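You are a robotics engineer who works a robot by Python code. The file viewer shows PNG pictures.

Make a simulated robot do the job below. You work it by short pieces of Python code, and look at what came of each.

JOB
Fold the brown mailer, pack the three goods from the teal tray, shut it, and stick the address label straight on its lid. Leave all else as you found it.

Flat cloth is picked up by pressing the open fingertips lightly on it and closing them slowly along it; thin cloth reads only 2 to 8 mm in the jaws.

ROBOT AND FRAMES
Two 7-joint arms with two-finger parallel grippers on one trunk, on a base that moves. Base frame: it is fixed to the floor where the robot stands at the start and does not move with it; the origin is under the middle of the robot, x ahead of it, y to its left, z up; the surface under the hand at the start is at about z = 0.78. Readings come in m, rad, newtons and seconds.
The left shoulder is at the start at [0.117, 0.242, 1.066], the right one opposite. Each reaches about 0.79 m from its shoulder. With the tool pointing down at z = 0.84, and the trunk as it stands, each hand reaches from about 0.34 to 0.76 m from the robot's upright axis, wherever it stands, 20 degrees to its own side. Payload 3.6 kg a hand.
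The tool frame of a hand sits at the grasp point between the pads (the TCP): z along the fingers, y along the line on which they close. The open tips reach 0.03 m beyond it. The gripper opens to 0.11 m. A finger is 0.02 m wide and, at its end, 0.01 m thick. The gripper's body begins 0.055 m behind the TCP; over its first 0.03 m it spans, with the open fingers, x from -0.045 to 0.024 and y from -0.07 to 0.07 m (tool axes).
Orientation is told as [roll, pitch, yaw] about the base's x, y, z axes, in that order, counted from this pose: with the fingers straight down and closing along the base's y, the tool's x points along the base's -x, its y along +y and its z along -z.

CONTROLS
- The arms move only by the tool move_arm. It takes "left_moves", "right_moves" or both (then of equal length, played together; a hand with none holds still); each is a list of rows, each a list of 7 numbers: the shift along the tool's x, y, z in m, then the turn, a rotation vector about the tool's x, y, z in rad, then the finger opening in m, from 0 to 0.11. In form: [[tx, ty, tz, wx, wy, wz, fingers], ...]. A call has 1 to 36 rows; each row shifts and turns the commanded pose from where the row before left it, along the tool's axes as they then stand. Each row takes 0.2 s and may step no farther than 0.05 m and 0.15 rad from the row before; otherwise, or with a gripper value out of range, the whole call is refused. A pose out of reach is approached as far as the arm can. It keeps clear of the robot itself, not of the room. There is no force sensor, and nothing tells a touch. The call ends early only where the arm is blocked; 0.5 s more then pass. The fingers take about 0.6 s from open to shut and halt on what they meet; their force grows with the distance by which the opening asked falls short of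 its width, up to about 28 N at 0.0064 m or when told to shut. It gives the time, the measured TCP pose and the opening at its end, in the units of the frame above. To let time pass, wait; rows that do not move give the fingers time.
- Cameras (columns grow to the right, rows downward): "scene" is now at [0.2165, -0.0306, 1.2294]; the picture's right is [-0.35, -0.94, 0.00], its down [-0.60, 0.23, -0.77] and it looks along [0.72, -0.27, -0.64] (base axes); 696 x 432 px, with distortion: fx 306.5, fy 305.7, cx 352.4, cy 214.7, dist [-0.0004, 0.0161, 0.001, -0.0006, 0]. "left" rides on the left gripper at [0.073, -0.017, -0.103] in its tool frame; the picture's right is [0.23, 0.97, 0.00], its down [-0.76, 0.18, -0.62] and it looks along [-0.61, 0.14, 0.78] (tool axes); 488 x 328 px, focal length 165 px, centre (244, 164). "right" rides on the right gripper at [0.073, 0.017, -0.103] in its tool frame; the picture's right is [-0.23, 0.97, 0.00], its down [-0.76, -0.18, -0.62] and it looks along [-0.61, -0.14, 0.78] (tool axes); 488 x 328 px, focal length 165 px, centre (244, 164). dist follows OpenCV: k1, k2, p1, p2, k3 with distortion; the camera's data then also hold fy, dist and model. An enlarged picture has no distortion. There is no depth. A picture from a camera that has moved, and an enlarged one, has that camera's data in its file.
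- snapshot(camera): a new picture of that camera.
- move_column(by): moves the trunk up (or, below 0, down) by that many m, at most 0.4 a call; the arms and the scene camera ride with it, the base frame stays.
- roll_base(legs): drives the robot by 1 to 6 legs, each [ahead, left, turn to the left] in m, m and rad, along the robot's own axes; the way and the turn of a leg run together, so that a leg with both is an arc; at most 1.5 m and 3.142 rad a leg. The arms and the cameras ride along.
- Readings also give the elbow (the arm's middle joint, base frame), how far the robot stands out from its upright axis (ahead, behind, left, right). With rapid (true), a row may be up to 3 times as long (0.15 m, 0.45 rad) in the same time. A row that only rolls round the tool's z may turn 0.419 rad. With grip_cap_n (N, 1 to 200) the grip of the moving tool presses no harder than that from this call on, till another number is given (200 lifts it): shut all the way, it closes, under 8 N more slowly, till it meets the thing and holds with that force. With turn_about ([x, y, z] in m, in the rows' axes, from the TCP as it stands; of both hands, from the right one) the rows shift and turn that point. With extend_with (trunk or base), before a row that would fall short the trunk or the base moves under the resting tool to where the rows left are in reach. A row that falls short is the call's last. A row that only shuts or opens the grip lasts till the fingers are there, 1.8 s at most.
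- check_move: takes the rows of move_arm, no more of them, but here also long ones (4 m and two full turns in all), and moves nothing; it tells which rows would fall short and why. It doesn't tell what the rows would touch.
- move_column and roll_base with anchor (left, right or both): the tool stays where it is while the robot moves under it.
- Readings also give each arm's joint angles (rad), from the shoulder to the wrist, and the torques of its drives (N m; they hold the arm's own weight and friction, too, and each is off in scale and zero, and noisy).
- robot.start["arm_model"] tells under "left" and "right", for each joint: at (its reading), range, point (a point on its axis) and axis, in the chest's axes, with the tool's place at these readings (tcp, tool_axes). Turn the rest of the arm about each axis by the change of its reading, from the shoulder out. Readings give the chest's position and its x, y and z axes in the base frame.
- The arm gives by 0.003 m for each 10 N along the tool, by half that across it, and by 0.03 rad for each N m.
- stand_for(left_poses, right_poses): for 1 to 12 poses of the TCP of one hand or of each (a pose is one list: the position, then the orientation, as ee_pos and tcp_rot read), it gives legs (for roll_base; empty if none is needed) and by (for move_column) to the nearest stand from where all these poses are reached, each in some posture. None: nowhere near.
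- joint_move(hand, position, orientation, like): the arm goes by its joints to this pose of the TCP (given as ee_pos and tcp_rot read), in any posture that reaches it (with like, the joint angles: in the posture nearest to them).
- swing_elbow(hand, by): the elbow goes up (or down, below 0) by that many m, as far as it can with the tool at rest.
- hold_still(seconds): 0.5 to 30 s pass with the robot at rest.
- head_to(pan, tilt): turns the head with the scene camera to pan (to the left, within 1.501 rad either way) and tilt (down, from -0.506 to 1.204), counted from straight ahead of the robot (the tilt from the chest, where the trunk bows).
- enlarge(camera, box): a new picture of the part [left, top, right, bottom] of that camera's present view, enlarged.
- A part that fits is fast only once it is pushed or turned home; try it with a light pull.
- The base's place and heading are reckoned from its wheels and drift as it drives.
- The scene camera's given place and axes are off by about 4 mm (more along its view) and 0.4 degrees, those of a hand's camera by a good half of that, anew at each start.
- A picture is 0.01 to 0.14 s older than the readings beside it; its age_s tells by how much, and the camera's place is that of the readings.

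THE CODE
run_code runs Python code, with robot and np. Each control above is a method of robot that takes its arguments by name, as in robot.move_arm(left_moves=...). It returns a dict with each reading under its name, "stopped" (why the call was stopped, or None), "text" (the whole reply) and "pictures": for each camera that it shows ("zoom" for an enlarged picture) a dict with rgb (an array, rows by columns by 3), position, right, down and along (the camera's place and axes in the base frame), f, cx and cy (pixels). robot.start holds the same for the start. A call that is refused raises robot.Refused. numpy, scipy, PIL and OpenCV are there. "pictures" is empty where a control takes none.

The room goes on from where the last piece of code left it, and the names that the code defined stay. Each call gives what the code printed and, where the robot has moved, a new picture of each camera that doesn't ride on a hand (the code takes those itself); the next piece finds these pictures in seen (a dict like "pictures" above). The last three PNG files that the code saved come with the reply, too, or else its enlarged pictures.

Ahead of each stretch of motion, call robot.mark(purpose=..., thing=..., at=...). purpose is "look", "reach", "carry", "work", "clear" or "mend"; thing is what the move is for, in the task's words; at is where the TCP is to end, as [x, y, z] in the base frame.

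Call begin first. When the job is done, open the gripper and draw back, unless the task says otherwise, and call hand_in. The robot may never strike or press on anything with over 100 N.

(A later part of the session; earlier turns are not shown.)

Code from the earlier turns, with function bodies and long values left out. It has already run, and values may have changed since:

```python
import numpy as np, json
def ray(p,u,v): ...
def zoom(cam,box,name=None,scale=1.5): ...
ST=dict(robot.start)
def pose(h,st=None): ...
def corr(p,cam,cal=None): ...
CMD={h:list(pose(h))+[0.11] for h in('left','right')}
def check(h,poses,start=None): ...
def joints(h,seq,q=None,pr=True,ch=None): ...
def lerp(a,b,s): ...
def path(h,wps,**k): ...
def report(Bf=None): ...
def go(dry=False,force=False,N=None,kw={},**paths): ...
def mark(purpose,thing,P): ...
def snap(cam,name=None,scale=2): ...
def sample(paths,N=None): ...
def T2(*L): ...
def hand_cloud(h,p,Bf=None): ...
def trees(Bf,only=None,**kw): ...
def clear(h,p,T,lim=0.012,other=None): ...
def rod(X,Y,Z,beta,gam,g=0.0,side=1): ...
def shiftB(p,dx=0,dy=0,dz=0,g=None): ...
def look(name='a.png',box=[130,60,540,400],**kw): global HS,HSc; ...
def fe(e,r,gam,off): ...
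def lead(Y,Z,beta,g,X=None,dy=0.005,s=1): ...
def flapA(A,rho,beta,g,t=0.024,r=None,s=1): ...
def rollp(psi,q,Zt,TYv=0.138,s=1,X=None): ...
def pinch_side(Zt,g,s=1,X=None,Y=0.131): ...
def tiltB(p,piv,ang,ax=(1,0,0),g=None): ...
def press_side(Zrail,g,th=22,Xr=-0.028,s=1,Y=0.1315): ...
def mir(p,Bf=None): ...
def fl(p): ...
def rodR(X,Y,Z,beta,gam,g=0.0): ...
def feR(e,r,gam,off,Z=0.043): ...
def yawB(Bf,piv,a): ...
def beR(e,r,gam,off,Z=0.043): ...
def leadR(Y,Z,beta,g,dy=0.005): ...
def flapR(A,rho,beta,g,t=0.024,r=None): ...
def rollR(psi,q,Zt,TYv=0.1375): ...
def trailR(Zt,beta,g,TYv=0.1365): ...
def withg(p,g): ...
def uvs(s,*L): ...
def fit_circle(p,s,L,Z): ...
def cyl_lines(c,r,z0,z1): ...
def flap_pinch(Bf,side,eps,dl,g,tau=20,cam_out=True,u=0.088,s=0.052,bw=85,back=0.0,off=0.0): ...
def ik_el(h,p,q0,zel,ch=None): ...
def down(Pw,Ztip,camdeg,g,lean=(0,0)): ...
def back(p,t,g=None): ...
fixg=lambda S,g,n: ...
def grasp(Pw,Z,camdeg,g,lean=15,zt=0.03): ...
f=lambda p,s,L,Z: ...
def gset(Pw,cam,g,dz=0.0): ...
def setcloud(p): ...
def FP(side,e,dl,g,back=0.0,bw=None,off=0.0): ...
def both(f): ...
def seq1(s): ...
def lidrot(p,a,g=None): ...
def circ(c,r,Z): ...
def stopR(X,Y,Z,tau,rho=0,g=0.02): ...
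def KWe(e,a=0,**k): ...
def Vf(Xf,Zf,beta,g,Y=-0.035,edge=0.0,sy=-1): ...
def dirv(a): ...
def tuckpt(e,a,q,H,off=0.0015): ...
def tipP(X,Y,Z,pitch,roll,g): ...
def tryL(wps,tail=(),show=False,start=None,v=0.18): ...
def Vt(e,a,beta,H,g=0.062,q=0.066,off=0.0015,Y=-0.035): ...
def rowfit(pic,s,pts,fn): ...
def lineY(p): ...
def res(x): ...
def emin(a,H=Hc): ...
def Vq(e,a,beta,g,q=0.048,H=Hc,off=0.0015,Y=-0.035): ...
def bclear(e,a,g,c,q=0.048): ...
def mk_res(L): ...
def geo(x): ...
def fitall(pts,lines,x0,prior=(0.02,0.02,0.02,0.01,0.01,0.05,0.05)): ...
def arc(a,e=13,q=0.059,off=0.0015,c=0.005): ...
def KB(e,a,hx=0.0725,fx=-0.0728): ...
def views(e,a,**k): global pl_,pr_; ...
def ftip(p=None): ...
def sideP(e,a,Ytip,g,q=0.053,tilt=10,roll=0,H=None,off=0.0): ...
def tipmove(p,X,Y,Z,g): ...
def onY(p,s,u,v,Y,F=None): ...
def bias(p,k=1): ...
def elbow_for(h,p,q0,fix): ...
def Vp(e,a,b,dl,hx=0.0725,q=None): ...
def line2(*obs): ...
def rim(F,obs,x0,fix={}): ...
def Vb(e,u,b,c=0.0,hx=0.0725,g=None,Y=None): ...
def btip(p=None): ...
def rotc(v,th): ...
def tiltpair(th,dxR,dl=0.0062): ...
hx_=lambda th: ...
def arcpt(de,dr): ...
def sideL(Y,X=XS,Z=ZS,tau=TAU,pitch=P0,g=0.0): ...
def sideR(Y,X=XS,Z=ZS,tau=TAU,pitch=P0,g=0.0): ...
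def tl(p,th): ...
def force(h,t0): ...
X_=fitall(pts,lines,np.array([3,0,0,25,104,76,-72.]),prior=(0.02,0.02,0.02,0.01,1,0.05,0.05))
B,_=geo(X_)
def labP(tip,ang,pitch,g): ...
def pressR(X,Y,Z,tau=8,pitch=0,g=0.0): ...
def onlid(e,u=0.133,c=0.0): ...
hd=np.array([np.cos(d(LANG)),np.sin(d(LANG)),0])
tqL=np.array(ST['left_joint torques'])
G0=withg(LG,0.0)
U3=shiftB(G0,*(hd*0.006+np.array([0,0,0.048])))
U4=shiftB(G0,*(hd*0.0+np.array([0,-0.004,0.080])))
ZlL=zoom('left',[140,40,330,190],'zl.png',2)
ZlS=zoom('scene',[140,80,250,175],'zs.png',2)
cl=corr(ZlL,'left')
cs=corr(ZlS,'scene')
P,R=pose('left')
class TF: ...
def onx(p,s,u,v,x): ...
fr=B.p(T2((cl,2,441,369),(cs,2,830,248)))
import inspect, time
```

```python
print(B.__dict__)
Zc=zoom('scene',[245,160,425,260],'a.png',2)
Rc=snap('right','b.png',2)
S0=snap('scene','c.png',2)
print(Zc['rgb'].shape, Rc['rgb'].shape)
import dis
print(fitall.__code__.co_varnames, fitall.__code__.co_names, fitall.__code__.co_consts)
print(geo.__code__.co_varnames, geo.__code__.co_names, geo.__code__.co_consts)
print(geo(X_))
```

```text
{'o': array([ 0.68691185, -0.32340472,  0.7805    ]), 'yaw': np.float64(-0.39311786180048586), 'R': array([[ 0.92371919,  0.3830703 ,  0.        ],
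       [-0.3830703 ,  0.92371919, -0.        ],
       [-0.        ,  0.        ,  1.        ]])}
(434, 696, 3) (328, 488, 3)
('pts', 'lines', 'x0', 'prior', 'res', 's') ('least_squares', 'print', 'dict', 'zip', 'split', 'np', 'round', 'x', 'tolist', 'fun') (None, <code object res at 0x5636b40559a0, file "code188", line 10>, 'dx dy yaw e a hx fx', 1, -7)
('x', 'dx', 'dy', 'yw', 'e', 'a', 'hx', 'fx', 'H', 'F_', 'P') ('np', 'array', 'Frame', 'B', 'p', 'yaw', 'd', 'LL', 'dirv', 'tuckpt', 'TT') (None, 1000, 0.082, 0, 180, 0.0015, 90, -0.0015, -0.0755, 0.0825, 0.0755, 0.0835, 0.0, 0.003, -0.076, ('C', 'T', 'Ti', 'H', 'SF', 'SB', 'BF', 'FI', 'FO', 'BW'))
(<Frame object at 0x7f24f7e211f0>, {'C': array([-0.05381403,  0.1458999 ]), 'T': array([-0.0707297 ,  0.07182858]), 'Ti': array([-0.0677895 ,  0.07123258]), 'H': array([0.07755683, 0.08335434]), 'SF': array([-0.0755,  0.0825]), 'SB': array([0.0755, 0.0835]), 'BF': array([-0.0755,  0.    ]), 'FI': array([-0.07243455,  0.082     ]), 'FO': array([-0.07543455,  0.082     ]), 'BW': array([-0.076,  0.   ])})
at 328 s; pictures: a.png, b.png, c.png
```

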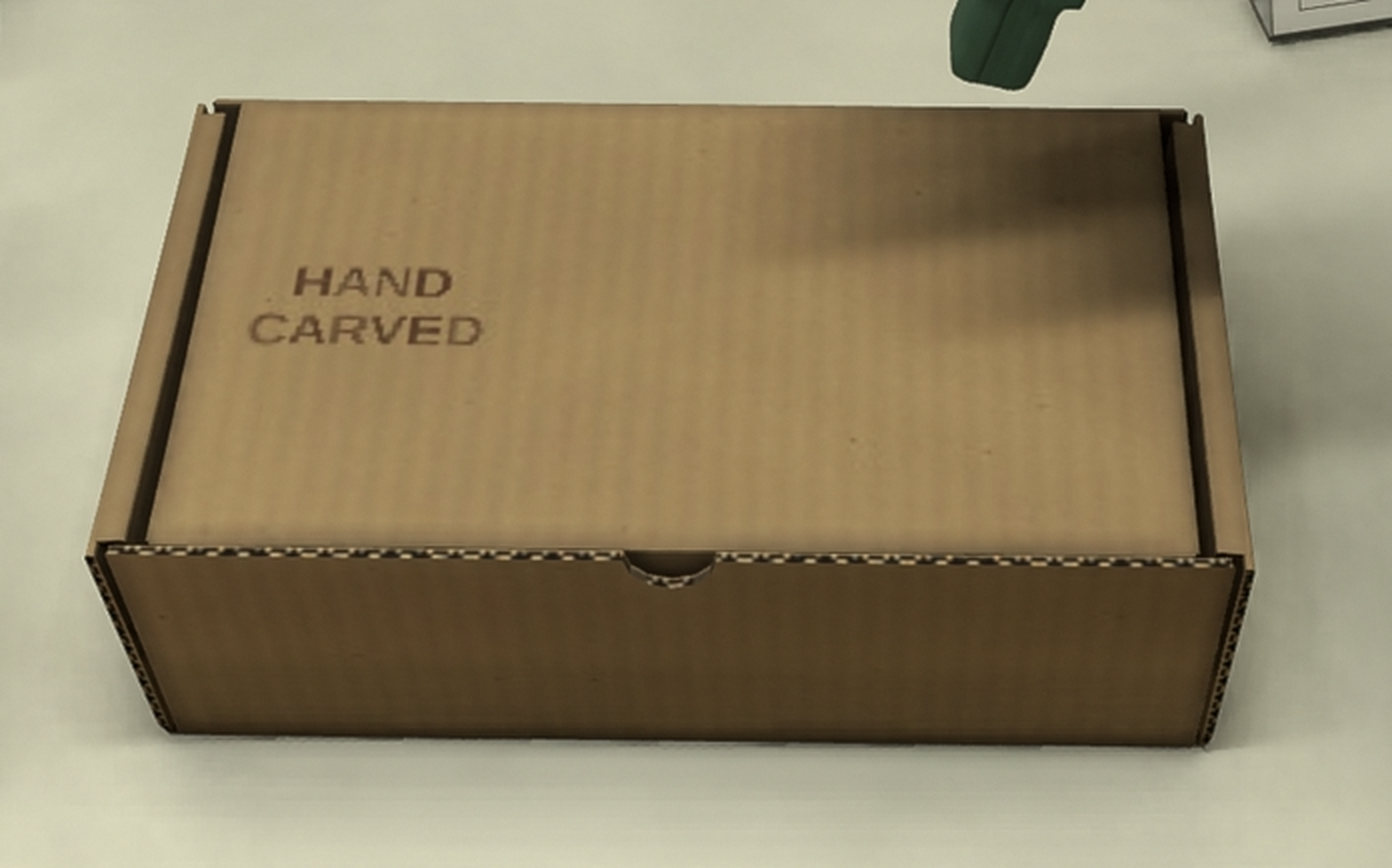

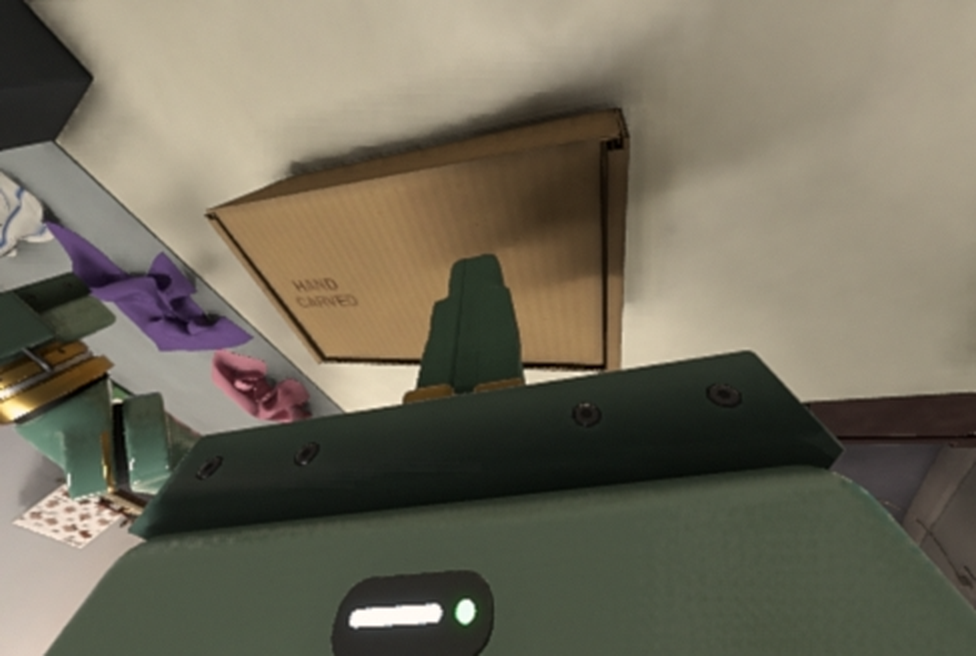

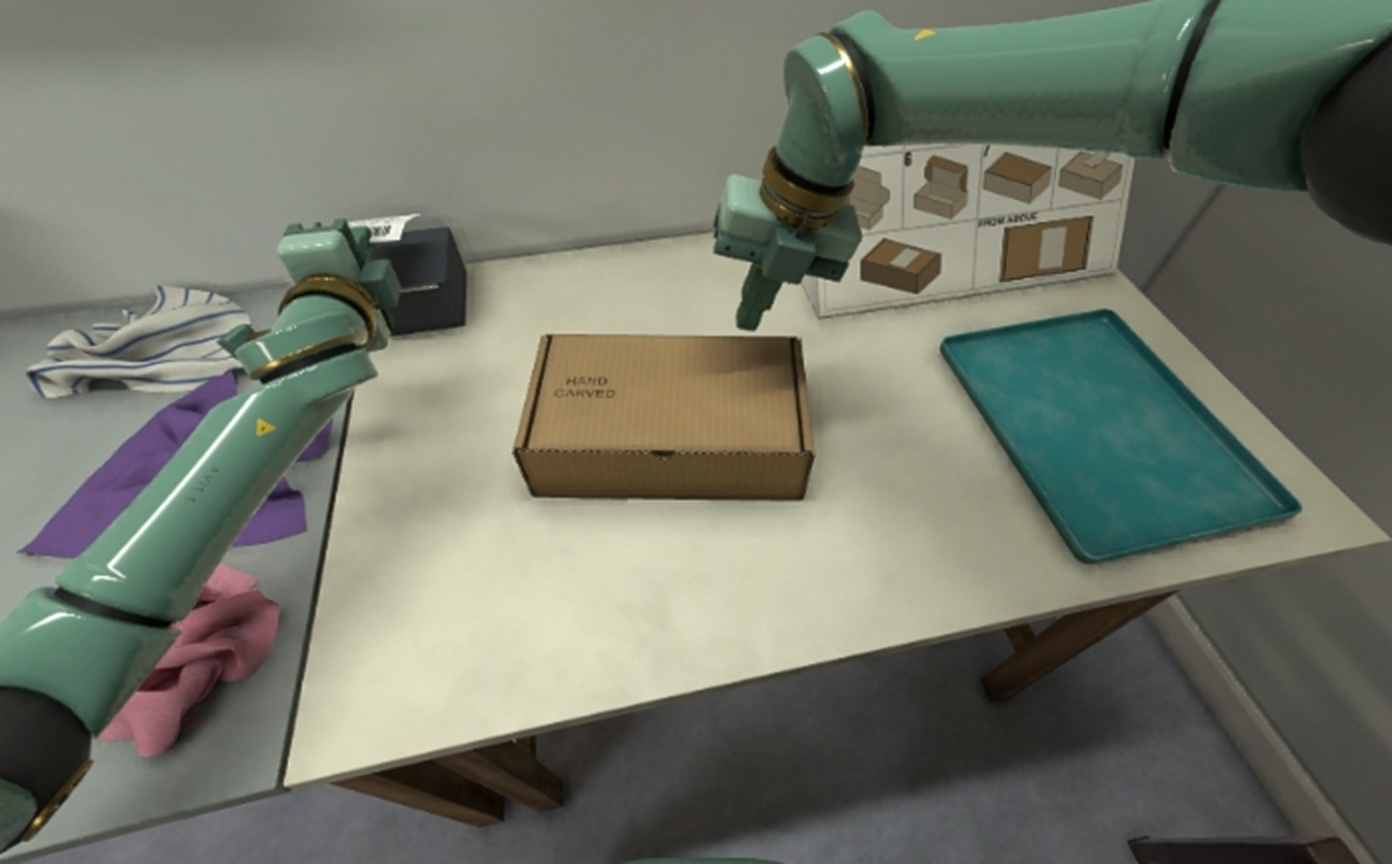

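```python
Zs=zoom('scene',[478,92,566,148],'a.png',2)
Zs2=zoom('scene',[405,68,575,168],'b.png',2)
print(Zs['rgb'].shape)
```

```text
(434, 696, 3)
at 328 s; pictures: a.png, b.png
```

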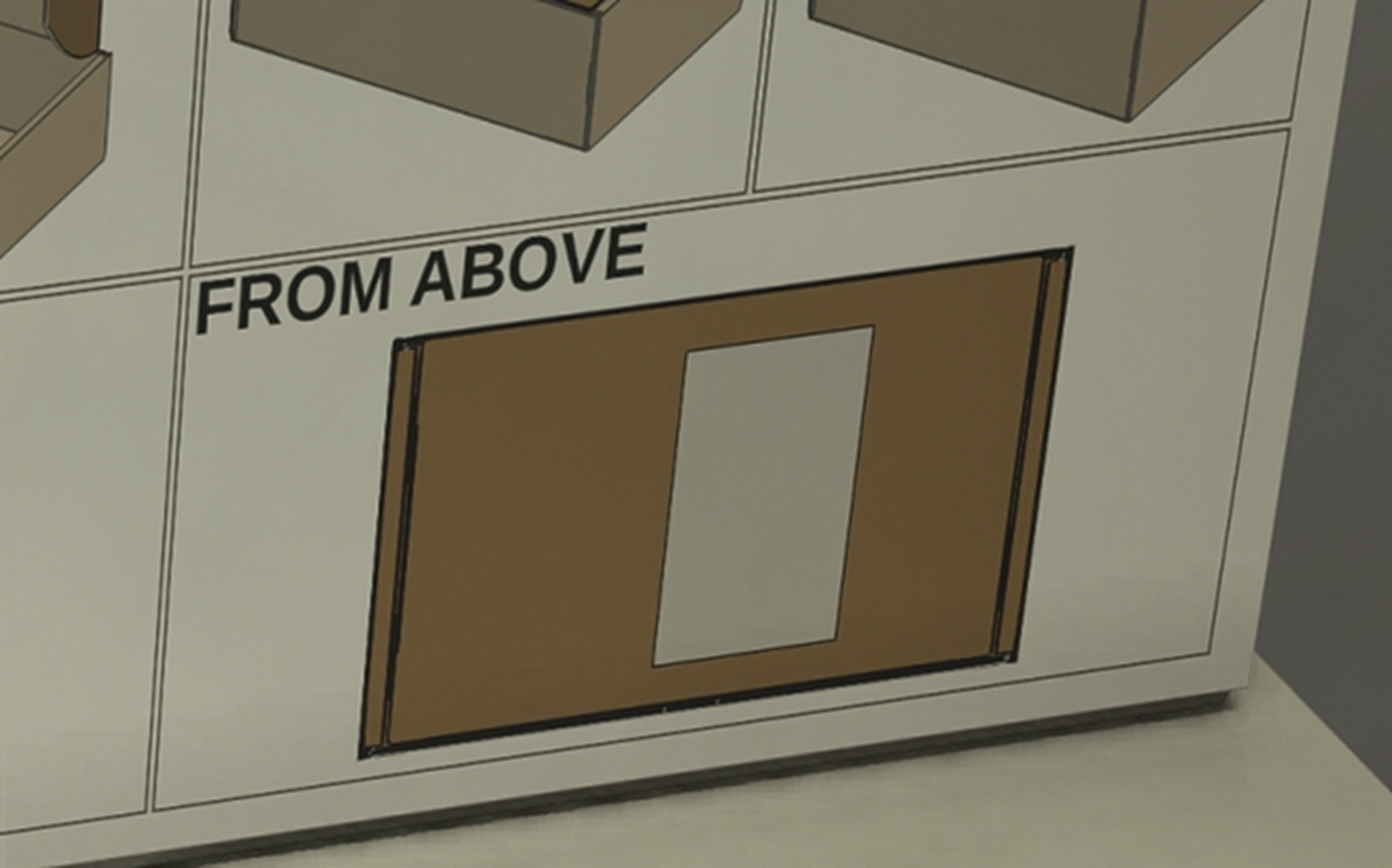

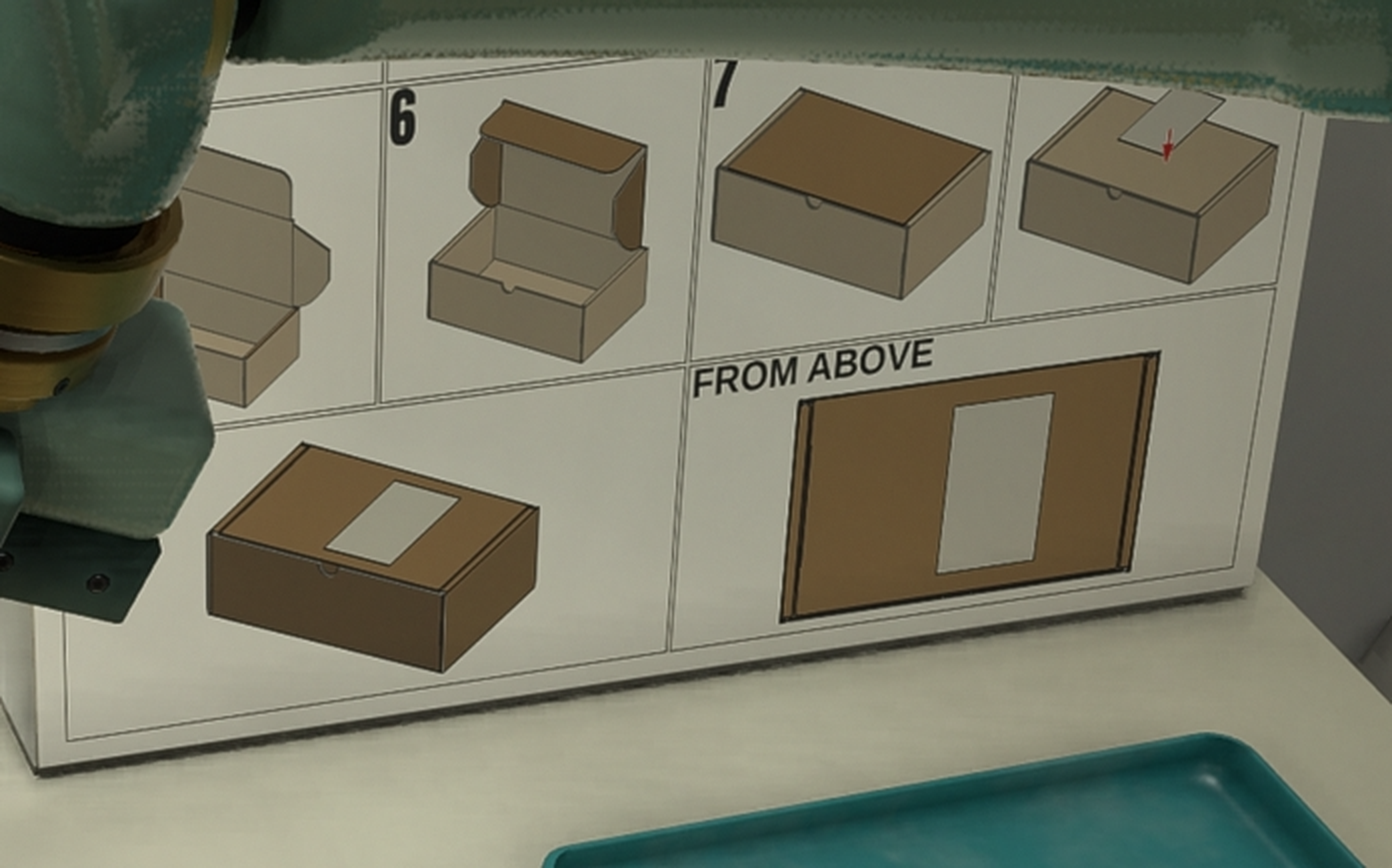

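```python
import cv2
cb=corr(Zc,'scene')
print('SF',f(cb,2,[(86,556),(1254,571)],0.0825))
print('SB',f(cb,2,[(200,104),(1201,115)],0.0835))
print('BF',f(cb,2,[(166,731),(1208,746)],0.0))
print('lid front',f(cb,2,[(148,541),(1198,555)],0.079))
print('lid back',f(cb,2,[(241,101),(1158,113)],0.0835))
print('notch',f(cb,2,[(624,553),(716,555)],0.082))
print('text',f(cb,2,[(248,347),(484,347),(293,266),(453,268)],0.081))
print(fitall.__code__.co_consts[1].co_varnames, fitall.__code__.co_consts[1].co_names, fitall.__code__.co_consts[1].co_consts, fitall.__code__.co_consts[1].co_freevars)
dis.dis(fitall.__code__.co_consts[1])
```

```text
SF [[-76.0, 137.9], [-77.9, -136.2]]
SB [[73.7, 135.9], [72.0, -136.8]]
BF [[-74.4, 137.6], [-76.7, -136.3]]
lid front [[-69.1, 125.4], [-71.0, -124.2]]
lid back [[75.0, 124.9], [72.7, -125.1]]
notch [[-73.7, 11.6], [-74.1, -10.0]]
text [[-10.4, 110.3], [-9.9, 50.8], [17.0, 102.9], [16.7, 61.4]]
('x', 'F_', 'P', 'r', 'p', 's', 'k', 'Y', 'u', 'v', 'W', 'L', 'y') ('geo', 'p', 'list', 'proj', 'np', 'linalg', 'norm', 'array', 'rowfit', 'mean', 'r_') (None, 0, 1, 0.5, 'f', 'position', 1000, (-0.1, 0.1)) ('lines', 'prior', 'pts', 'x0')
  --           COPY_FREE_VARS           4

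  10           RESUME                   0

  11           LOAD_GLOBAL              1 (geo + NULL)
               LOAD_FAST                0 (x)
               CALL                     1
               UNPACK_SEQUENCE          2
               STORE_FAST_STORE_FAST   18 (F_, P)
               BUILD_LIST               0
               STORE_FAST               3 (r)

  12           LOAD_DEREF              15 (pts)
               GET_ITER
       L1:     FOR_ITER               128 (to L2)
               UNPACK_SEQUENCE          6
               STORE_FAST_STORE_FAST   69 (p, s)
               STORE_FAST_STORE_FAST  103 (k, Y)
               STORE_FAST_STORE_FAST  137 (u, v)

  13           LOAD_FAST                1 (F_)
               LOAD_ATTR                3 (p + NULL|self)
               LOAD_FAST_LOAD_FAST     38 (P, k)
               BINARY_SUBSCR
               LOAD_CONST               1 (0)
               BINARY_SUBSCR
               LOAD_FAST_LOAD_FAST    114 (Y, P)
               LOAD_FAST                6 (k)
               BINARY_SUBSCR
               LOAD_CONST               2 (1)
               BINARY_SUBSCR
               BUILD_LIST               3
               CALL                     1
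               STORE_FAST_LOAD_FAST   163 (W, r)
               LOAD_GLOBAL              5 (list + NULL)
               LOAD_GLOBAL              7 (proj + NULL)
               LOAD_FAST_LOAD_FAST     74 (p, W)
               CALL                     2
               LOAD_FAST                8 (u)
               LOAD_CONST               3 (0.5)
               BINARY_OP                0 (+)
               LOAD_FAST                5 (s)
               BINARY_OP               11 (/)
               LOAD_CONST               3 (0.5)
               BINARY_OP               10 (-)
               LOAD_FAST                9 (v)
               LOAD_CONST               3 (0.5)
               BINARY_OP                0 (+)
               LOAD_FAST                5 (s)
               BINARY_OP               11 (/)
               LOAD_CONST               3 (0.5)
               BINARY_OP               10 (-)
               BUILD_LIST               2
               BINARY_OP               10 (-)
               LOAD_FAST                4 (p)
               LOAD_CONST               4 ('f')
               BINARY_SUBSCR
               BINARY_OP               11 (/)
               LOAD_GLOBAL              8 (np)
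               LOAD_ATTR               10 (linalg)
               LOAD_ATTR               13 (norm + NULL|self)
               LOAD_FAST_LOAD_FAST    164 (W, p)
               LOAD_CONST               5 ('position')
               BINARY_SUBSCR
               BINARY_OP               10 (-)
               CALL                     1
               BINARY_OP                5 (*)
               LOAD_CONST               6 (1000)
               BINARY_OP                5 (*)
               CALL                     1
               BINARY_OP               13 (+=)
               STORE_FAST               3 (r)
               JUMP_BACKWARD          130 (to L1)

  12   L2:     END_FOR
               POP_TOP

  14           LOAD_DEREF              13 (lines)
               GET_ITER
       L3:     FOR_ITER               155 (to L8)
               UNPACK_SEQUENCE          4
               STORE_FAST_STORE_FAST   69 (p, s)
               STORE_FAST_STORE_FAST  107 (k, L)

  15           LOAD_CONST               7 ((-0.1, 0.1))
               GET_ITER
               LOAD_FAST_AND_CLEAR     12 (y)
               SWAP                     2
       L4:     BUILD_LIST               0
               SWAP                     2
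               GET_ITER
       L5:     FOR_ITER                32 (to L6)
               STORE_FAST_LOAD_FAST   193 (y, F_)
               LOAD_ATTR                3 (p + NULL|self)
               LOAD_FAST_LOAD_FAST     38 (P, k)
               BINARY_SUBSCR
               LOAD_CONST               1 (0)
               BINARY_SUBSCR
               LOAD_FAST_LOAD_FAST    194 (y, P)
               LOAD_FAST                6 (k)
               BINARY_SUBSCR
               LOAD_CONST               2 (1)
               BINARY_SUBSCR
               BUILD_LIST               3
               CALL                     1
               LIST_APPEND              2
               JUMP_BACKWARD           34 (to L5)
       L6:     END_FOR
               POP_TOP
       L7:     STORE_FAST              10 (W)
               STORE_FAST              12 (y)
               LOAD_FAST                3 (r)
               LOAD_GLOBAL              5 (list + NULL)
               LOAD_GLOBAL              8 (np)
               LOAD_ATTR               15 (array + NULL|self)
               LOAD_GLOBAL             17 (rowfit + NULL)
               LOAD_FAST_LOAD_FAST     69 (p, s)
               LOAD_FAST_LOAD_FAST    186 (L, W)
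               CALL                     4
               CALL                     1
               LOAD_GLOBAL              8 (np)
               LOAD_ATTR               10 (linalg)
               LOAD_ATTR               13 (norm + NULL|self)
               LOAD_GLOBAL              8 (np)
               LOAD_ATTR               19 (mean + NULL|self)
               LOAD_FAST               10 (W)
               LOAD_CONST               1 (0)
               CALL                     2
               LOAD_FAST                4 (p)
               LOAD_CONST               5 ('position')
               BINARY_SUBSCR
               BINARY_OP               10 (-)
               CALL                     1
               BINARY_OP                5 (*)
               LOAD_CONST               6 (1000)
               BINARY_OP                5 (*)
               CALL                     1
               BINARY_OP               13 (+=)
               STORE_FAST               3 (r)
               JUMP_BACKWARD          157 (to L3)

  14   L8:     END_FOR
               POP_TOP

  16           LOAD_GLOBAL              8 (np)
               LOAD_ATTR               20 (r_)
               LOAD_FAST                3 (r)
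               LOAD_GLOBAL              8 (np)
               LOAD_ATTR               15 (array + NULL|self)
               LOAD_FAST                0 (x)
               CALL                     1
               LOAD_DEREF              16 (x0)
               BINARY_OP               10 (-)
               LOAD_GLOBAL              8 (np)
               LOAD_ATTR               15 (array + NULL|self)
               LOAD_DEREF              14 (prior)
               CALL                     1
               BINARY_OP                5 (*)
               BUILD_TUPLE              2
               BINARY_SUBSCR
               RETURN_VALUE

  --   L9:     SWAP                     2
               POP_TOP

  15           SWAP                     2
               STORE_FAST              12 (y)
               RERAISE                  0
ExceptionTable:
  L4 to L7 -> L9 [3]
at 328 s; pictures: none, as the robot has not moved
```

```python
B,_=geo([-0.5,0.3,-0.42,25,104,76.9,-72.4])
print('SF',f(cb,2,[(86,556),(1254,571)],0.0825))
print('SB',f(cb,2,[(200,104),(1201,115)],0.0835))
print('lid front',f(cb,2,[(148,541),(1198,555)],0.079))
print('lid back',f(cb,2,[(241,101),(1158,113)],0.0835))
src=np.float32([(395,340),(1073,247),(1015,659),(360,758)])
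dst=np.float32([(76.5,137),(76.5,-137),(-76.5,-137),(-76.5,137)])
Hm=cv2.getPerspectiveTransform(src,dst)
print(cv2.perspectiveTransform(np.float32([[(687,352),(875,325),(836,639),(653,667),(665,710),(717,702)]]),Hm))
```

```text
SF [[-76.5, 137.0], [-76.4, -137.1]]
SB [[73.2, 136.2], [73.5, -136.6]]
lid front [[-69.5, 124.6], [-69.6, -125.0]]
lid back [[74.5, 125.2], [74.1, -124.9]]
[[[ 57.642418  18.233957]
  [ 57.96392  -58.293484]
  [-58.192253 -58.36731 ]
  [-58.437275  18.106335]
  [-75.76165   11.027611]
  [-75.70569  -10.716623]]]
at 328 s; pictures: none, as the robot has not moved
```

```python
YL=-0.020
T_=trees(B,**KB(0,100))
print(type(T_), list(T_.keys()) if hasattr(T_,'keys') else len(T_))
W1=labP([0.045,0.235,0.160],9,9,0)
W2=labP([-0.020,0.090,0.152],2,9,0)
W3=labP([-0.030,YL,0.134],0,9,0)
W4=labP([-0.040,YL,0.097],0,9,0)
print(W3)
for nm,p in [('W1',W1),('W2',W2),('W3',W3),('W4',W4)]:
    print(nm,clear('left',p,T_,lim=0.03,other=('right',CMD['right'])) if False else clear('left',p,T_,lim=0.03))
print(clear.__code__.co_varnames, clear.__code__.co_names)
print(check('left',[W1,W2,W3,W4]))
hc=hand_cloud('left',W4,B)
print(type(hc), getattr(hc,'shape',None) if not isinstance(hc,dict) else {k:v.shape for k,v in hc.items()})
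```

```text
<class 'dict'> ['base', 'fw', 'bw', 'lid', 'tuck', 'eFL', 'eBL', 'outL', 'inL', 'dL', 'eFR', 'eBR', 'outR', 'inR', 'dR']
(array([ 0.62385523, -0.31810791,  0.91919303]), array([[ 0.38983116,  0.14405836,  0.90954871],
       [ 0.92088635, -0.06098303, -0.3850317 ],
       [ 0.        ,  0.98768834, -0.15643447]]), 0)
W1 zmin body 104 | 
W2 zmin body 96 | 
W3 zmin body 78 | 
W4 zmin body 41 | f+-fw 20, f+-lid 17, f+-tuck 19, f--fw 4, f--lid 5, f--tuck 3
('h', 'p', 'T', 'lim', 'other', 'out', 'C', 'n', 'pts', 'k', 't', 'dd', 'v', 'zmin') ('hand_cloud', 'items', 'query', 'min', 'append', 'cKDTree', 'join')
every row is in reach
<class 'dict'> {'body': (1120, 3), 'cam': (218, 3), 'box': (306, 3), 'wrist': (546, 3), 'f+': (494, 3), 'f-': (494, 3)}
at 328 s; pictures: scene
```

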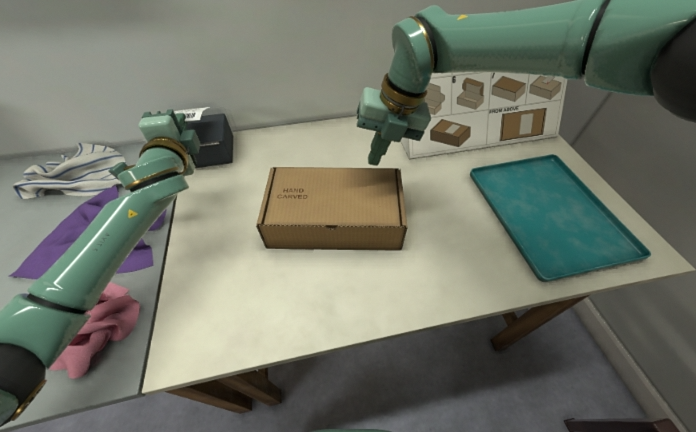

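```python
PL=path('left',[W1,W2,W3],v=0.16,w=0.5,blend=0.06)
S=sample({'left':PL})
print(type(S), {k:len(v) for k,v in S.items()})
r=joints('left',S['left'][::2]+[W3,lerp(W3,W4,.5),W4])
for p in S['left']:
    print(np.round(B.R.T@(p[0]-B.o)*1000) if False else np.round((p[0]-B.o)@B.R*1000), clear('left',p,T_,lim=0.02))
print(np.round((W3[0]-B.o)@B.R*1000), np.round(B.R@(W3[0]-B.o)*1000), [m for m in dir(B) if not m.startswith('_')])
```

```text
<class 'dict'> {'left': 14}
[ 0.57  0.55 -0.44  1.63 -0.18 -0.83 -0.31] 0.0001 elbow [-0.126  0.412  0.149]
[ 0.44  0.55 -0.43  1.86 -0.17 -0.96 -0.3 ] 0.0001 elbow [-0.158  0.417  0.134]
[ 0.34  0.51 -0.46  2.03 -0.21 -1.06 -0.3 ] 0.0001 elbow [-0.185  0.411  0.119]
[ 0.29  0.42 -0.54  2.12 -0.28 -1.14 -0.31] 0.0001 elbow [-0.203  0.389  0.104]
[ 0.26  0.32 -0.65  2.14 -0.38 -1.18 -0.32] 0.0001 elbow [-0.218  0.36   0.092]
[ 0.26  0.2  -0.76  2.09 -0.5  -1.22 -0.3 ] 0.0001 elbow [-0.228  0.321  0.083]
[ 0.29  0.07 -0.86  1.96 -0.61 -1.24 -0.25] 0.0001 elbow [-0.231  0.279  0.081]
[ 0.29  0.05 -0.89  1.93 -0.63 -1.25 -0.23] 0.0 elbow [-0.231  0.271  0.082]
[ 0.27  0.07 -0.9   1.9  -0.68 -1.22 -0.18] 0.0 elbow [-0.237  0.277  0.08 ]
[ 0.25  0.08 -0.91  1.86 -0.74 -1.19 -0.12] 0.0 elbow [-0.243  0.282  0.079]
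[107. 304. 157.] zmin body 97 | 
[ 84. 285. 159.] zmin body 99 | 
[ 60. 266. 161.] zmin body 101 | 
[ 37. 245. 162.] zmin body 102 | 
[ 17. 221. 163.] zmin body 102 | 
[  1. 195. 162.] zmin body 102 | 
[-13. 168. 161.] zmin body 101 | body-fw 19, body-tuck 18, body-outL 17, body-inL 17
[-26. 140. 160.] zmin body 99 | 
[-38. 111. 157.] zmin body 97 | 
[-46.  81. 154.] zmin body 94 | 
[-53.  51. 150.] zmin body 90 | 
[-56.  21. 145.] zmin body 85 | 
[-59.  -8. 141.] zmin body 80 | 
[-60. -20. 139.] zmin body 78 | 
[-60. -20. 139.] [-56.  29. 139.] ['R', 'inv', 'o', 'p', 'pose', 'rel', 'yaw']
at 328 s; pictures: none, as the robot has not moved
```

```python
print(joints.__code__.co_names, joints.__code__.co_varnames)
c0=corr(S0,'scene')
print('table front',f(c0,2,[(286,786),(800,670),(1388,541)],0.0))
print('left table front',f(c0,2,[(10,855),(280,790)],0.0))
print('pink',f(c0,2,[(150,755),(105,737),(278,615),(235,570)],0.02))
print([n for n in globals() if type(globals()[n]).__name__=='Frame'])
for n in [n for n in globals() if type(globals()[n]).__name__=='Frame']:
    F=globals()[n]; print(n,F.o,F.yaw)
print(ST.keys())
```

```text
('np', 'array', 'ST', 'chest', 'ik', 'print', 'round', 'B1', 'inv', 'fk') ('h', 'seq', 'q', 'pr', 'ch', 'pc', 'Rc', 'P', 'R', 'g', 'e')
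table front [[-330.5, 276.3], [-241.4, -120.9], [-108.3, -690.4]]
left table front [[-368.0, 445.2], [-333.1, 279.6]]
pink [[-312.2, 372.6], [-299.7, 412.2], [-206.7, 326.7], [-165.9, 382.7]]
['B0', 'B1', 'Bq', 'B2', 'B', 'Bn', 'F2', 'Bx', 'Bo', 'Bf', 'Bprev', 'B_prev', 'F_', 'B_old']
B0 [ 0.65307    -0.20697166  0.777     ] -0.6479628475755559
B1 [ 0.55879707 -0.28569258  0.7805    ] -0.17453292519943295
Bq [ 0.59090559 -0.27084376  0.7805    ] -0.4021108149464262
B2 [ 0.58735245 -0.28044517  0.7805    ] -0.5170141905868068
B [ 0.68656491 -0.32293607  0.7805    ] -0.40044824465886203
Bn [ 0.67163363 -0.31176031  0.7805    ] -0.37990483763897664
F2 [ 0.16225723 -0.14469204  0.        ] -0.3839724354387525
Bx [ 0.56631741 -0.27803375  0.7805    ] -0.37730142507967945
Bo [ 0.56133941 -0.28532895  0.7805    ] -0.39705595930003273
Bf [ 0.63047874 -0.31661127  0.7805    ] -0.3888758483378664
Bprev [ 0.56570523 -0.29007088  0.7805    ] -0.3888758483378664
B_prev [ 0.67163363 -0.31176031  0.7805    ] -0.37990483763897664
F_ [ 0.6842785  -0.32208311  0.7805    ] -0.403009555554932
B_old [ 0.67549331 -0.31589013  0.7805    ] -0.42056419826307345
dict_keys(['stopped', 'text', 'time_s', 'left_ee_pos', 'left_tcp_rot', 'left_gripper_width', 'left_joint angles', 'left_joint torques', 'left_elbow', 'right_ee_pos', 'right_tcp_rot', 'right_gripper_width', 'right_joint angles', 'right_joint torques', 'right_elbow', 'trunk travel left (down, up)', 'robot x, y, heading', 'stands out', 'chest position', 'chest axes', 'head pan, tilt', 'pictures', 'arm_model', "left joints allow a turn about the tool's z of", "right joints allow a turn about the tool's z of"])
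at 328 s; pictures: none, as the robot has not moved
```

```python
mark('carry','address label',W3[0])
r=go(left=PL)
report(B)
Z1=zoom('scene',[275,140,415,260],'a.png',2)
R1=snap('right','b.png',2)
L1=snap('left','c.png',2)
```

```text
14 rows, t= 331.1
left tcp [ 68.6 -20.1 139.2] err mm [-1.1  0.5  0.5] mrad [ 5. -9.  3.] g 0.0002 q [ 0.28  0.04 -0.88  1.94 -0.65 -1.24 -0.25] elb [-0.24  0.27  0.08]
right tcp [ 154.8 -103.4  163. ] err mm [ 1.  1. -1.] mrad [-3. -0.  1.] g 0.0 q [ 1.9   0.23 -2.03  1.16 -1.4   1.26  0.43] elb [-0.09 -0.29  0.43]
left tcp [-60.8 -19.7 139.2] err mm [-1.2  0.3  0.5] mrad [ 7. -7.  3.] g 0.0002 q [ 0.28  0.04 -0.88  1.94 -0.65 -1.24 -0.25] elb [-0.42  0.19  0.08]
right tcp [ 41.9 -81.6 163. ] err mm [ 0.7  1.2 -1. ] mrad [-3. -1.  1.] g 0.0 q [ 1.9   0.23 -2.03  1.16 -1.4   1.26  0.43] elb [-0.16 -0.32  0.43]
at 331 s; pictures: scene, a.png, b.png, c.png
```

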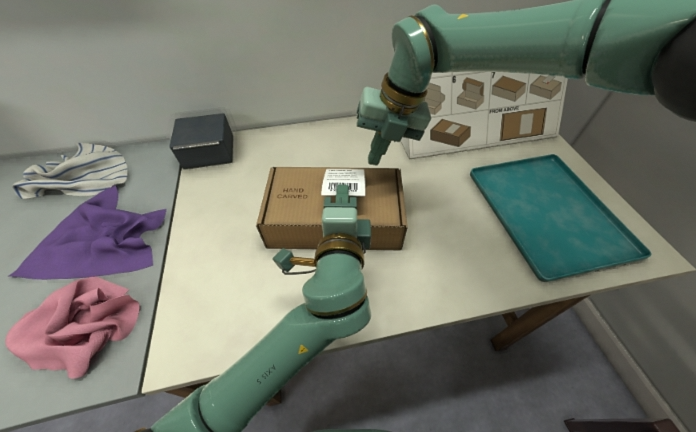

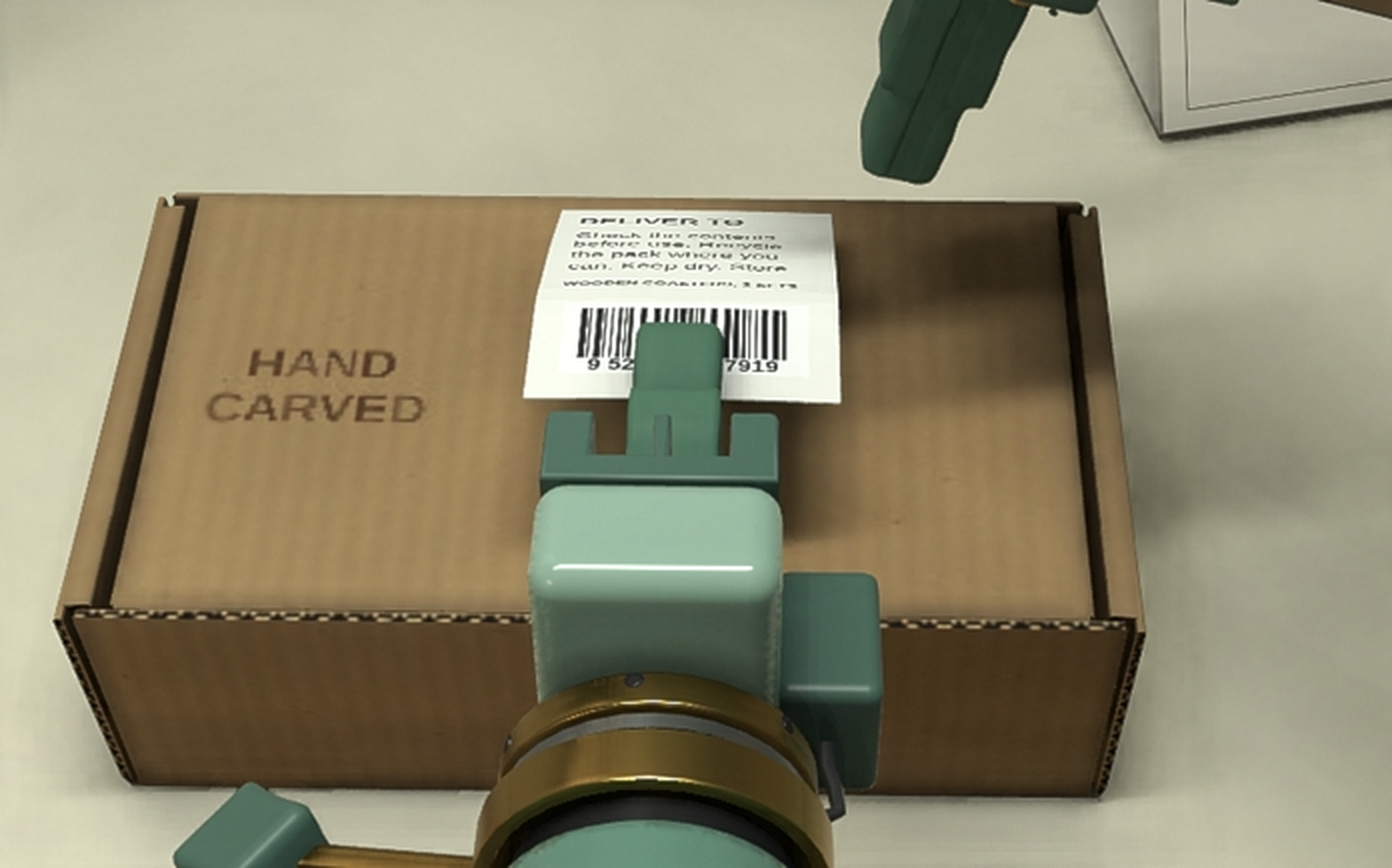

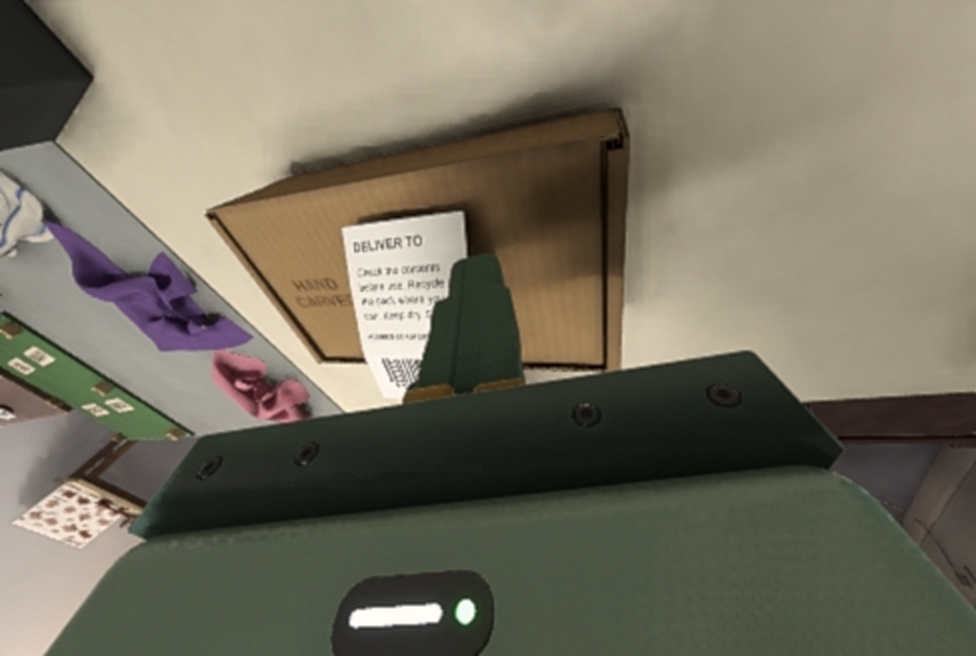

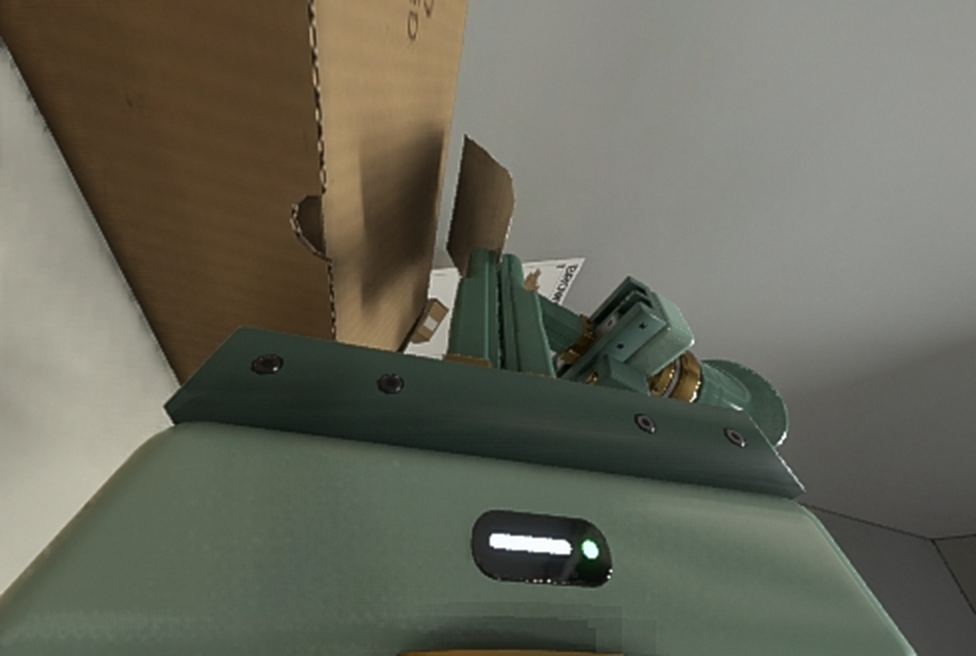

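```python
Rz=zoom('right',[150,85,260,185],'a.png',2)
Lz=zoom('left',[195,55,295,155],'b.png',2)
Z2=zoom('scene',[312,160,378,204],'c.png',2)
c1=corr(Z1,'scene'); r1=corr(R1,'right'); l1=corr(L1,'left')
print('FL',T2((c1,2,561,210),(r1,2,342,227)), T2((c1,2,561,210),(l1,2,465,134)))
print('FR',T2((c1,2,832,214),(r1,2,464,211)), T2((c1,2,832,214),(l1,2,447,247)))
print('near',f(c1,2,[(523,398),(842,403)],0.137))
print('box',f(c1,2,[(54,620),(1146,633)],0.0825),f(c1,2,[(110,605),(1094,617)],0.079),f(c1,2,[(199,195),(1057,204)],0.0835))
print(Rz['rgb'].shape,Lz['rgb'].shape,Z2['rgb'].shape)
```

```text
[55.6 17.2 97.6] [[-0.3, -0.3], [0.2, 0.0]]
[60.  17.3 93. ] [[0.7, 0.3], [0.2, -0.3]]
FL [0.05563554 0.01720316 0.09764798] [0.05995982 0.01725049 0.09298685]
[ 55.2 -59.   97.7] [[-0.5, -0.2], [0.3, 0.0]]
[ 60.4 -59.3  92.7] [[-0.4, -0.3], [-0.1, 0.2]]
FR [ 0.05524378 -0.05903407  0.09769358] [ 0.06043346 -0.05926173  0.09269108]
near [[-48.3, 16.7], [-48.6, -59.6]]
box [[-76.8, 136.9], [-76.4, -137.4]] [[-69.5, 125.0], [-69.2, -125.4]] [[74.2, 125.1], [74.7, -125.5]]
(328, 488, 3) (328, 488, 3) (434, 696, 3)
at 331 s; pictures: a.png, b.png, c.png
```

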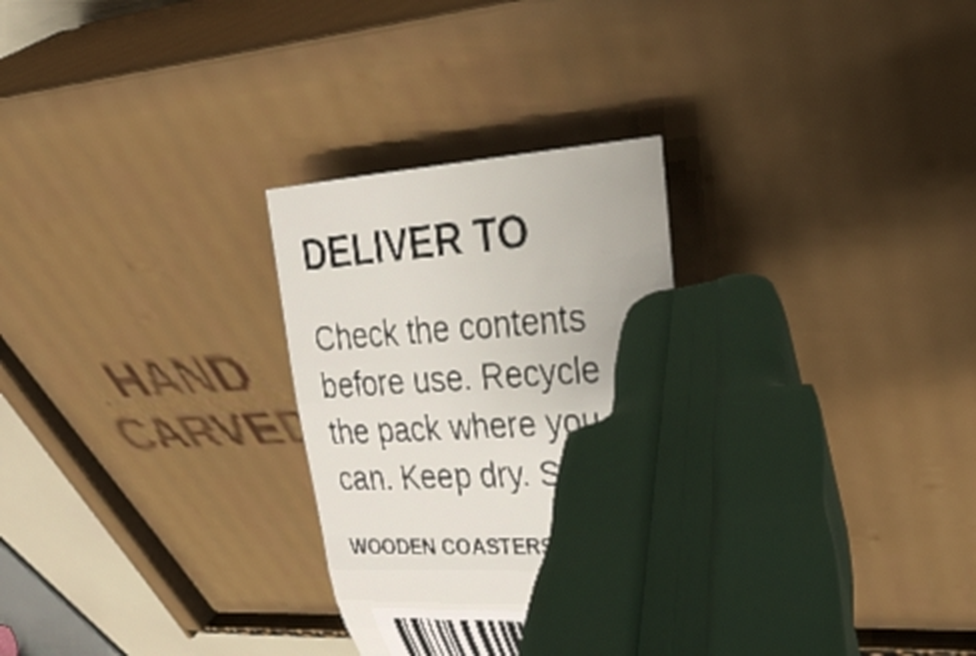

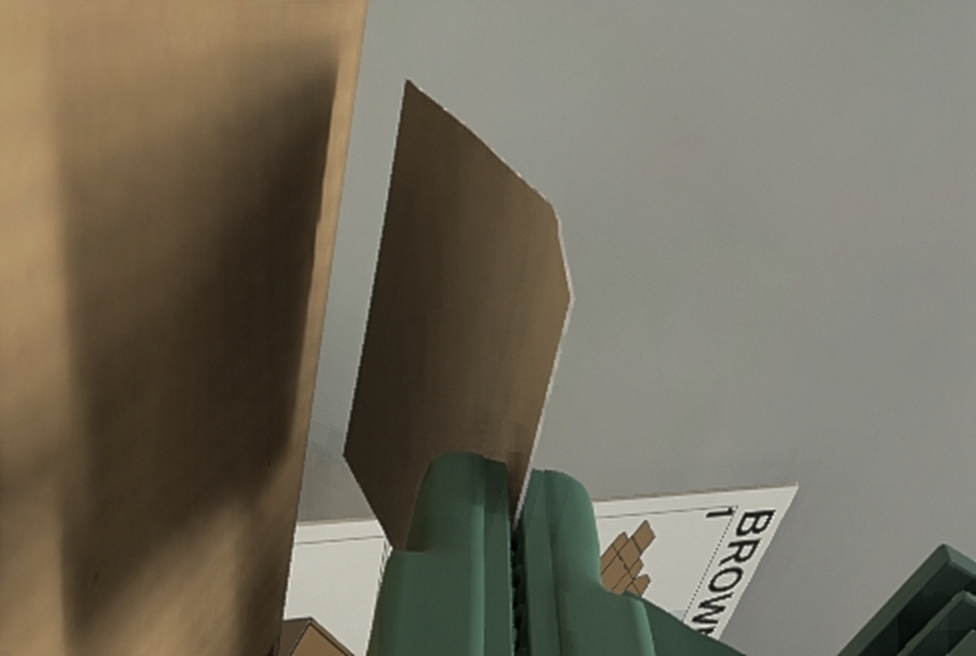

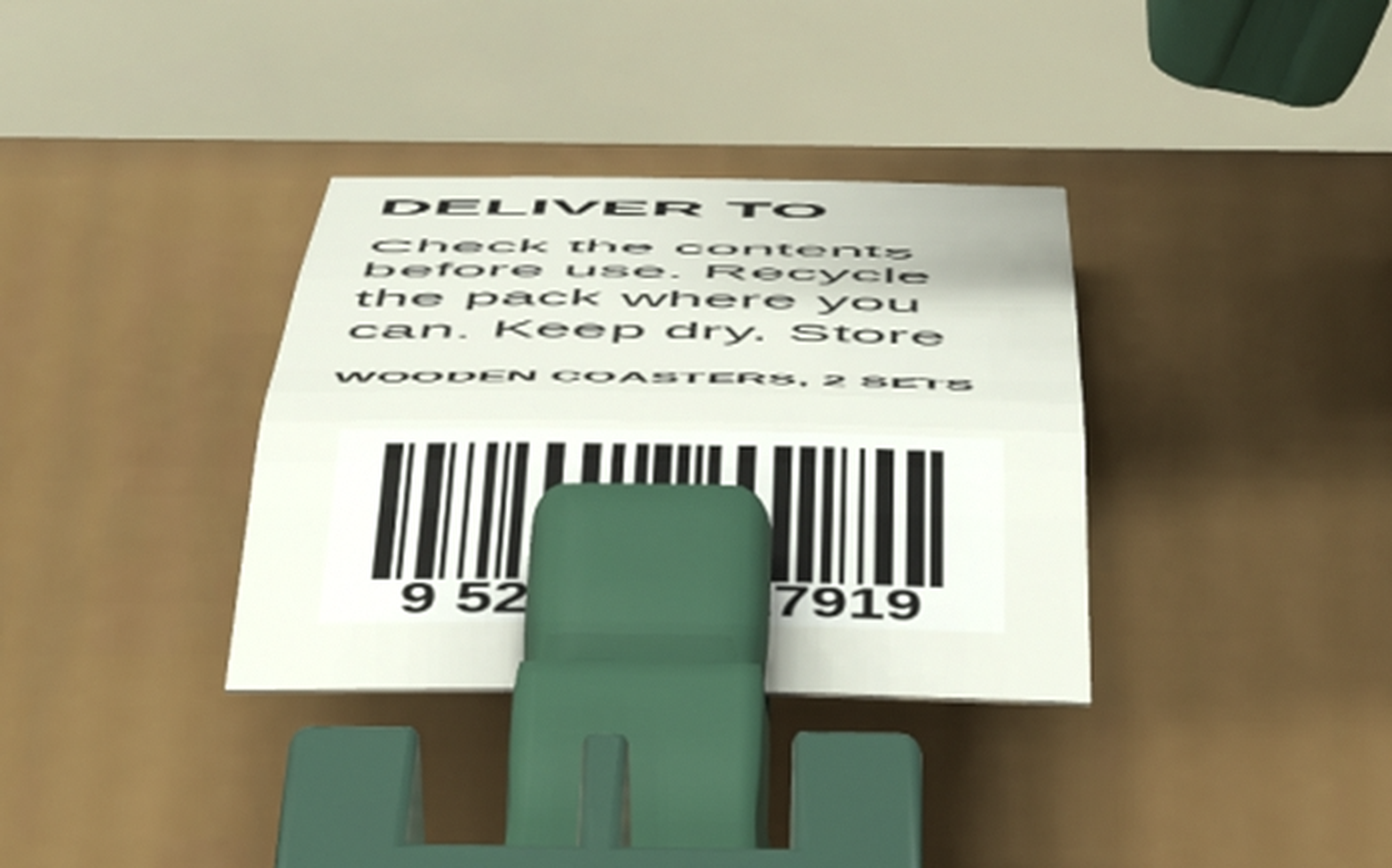

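```python
YL=-0.019
D1=labP([-0.0307,YL,0.122],0,9,0)
D2=labP([-0.0355,YL,0.110],0,9,0)
D3=labP([-0.0385,YL,0.097],0,9,0)
def lidZ(X): return 0.079+(X+0.0695)/(0.0745+0.0695)*0.0045
YC=-0.020
from scipy.spatial import cKDTree
def hh(pl,pr):
    a=hand_cloud('left',pl,B); b=hand_cloud('right',pr,B)
    best=(1,None)
    for ka,va in a.items():
        t=cKDTree(va)
        for kb,vb in b.items():
            d=t.query(vb)[0].min()
            if d<best[0]: best=(d,ka+'/'+kb)
    return round(best[0]*1000),best[1]
for tau in (3,8):
    seq=[pressR(0.047,YC,0.100,tau),pressR(0.047,YC,0.082,tau),pressR(0.0,YC,0.081,tau),pressR(-0.05,YC,0.079,tau),pressR(-0.05,YC+0.026,0.079,tau),pressR(0.047,YC+0.026,0.082,tau),pressR(0.047,YC-0.026,0.082,tau),pressR(-0.05,YC-0.026,0.079,tau)]
    print(tau,check('right',seq))
    joints('right',seq)
    print([hh(D3,p) for p in seq[:3]])
print(clear('left',D3,T_,lim=0.02))
c=hand_cloud('left',D3,B)['f-']
for x0 in np.arange(-0.125,-0.03,0.01):
    m=(c[:,0]>=x0)&(c[:,0]<x0+0.01)
    if m.any(): print(round(x0*1000),np.round(c[m,2].min()*1000,1))
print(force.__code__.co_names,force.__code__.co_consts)
```

```text
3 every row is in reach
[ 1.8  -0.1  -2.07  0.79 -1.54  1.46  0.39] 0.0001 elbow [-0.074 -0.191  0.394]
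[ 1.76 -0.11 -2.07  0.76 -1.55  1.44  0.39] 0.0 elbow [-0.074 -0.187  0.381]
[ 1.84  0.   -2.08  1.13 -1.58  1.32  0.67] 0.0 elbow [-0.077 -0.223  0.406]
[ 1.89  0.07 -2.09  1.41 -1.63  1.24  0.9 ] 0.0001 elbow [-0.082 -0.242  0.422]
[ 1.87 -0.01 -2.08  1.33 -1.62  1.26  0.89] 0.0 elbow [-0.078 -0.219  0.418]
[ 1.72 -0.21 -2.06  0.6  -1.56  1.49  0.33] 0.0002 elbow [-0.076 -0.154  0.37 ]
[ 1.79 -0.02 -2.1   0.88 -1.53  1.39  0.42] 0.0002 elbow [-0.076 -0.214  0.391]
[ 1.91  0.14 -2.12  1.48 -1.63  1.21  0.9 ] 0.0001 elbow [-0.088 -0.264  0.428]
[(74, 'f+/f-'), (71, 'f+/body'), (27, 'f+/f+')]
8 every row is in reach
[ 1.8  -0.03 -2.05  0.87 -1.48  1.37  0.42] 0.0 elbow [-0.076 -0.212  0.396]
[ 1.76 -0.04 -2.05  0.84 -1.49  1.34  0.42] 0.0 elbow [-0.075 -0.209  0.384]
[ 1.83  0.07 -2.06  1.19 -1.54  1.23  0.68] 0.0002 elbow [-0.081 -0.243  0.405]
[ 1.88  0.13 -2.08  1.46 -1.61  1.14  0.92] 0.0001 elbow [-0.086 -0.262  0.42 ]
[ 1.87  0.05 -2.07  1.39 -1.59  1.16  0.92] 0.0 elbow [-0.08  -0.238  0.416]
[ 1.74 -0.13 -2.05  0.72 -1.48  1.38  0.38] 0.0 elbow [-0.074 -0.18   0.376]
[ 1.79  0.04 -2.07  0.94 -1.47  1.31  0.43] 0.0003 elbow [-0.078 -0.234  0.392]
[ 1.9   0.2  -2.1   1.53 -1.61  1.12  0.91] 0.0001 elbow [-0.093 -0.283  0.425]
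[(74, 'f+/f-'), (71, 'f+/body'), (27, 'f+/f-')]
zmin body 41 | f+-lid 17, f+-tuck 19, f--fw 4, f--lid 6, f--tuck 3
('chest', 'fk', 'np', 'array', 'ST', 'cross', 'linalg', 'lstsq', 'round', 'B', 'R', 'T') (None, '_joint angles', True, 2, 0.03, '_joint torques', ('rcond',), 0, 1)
at 331 s; pictures: scene
```

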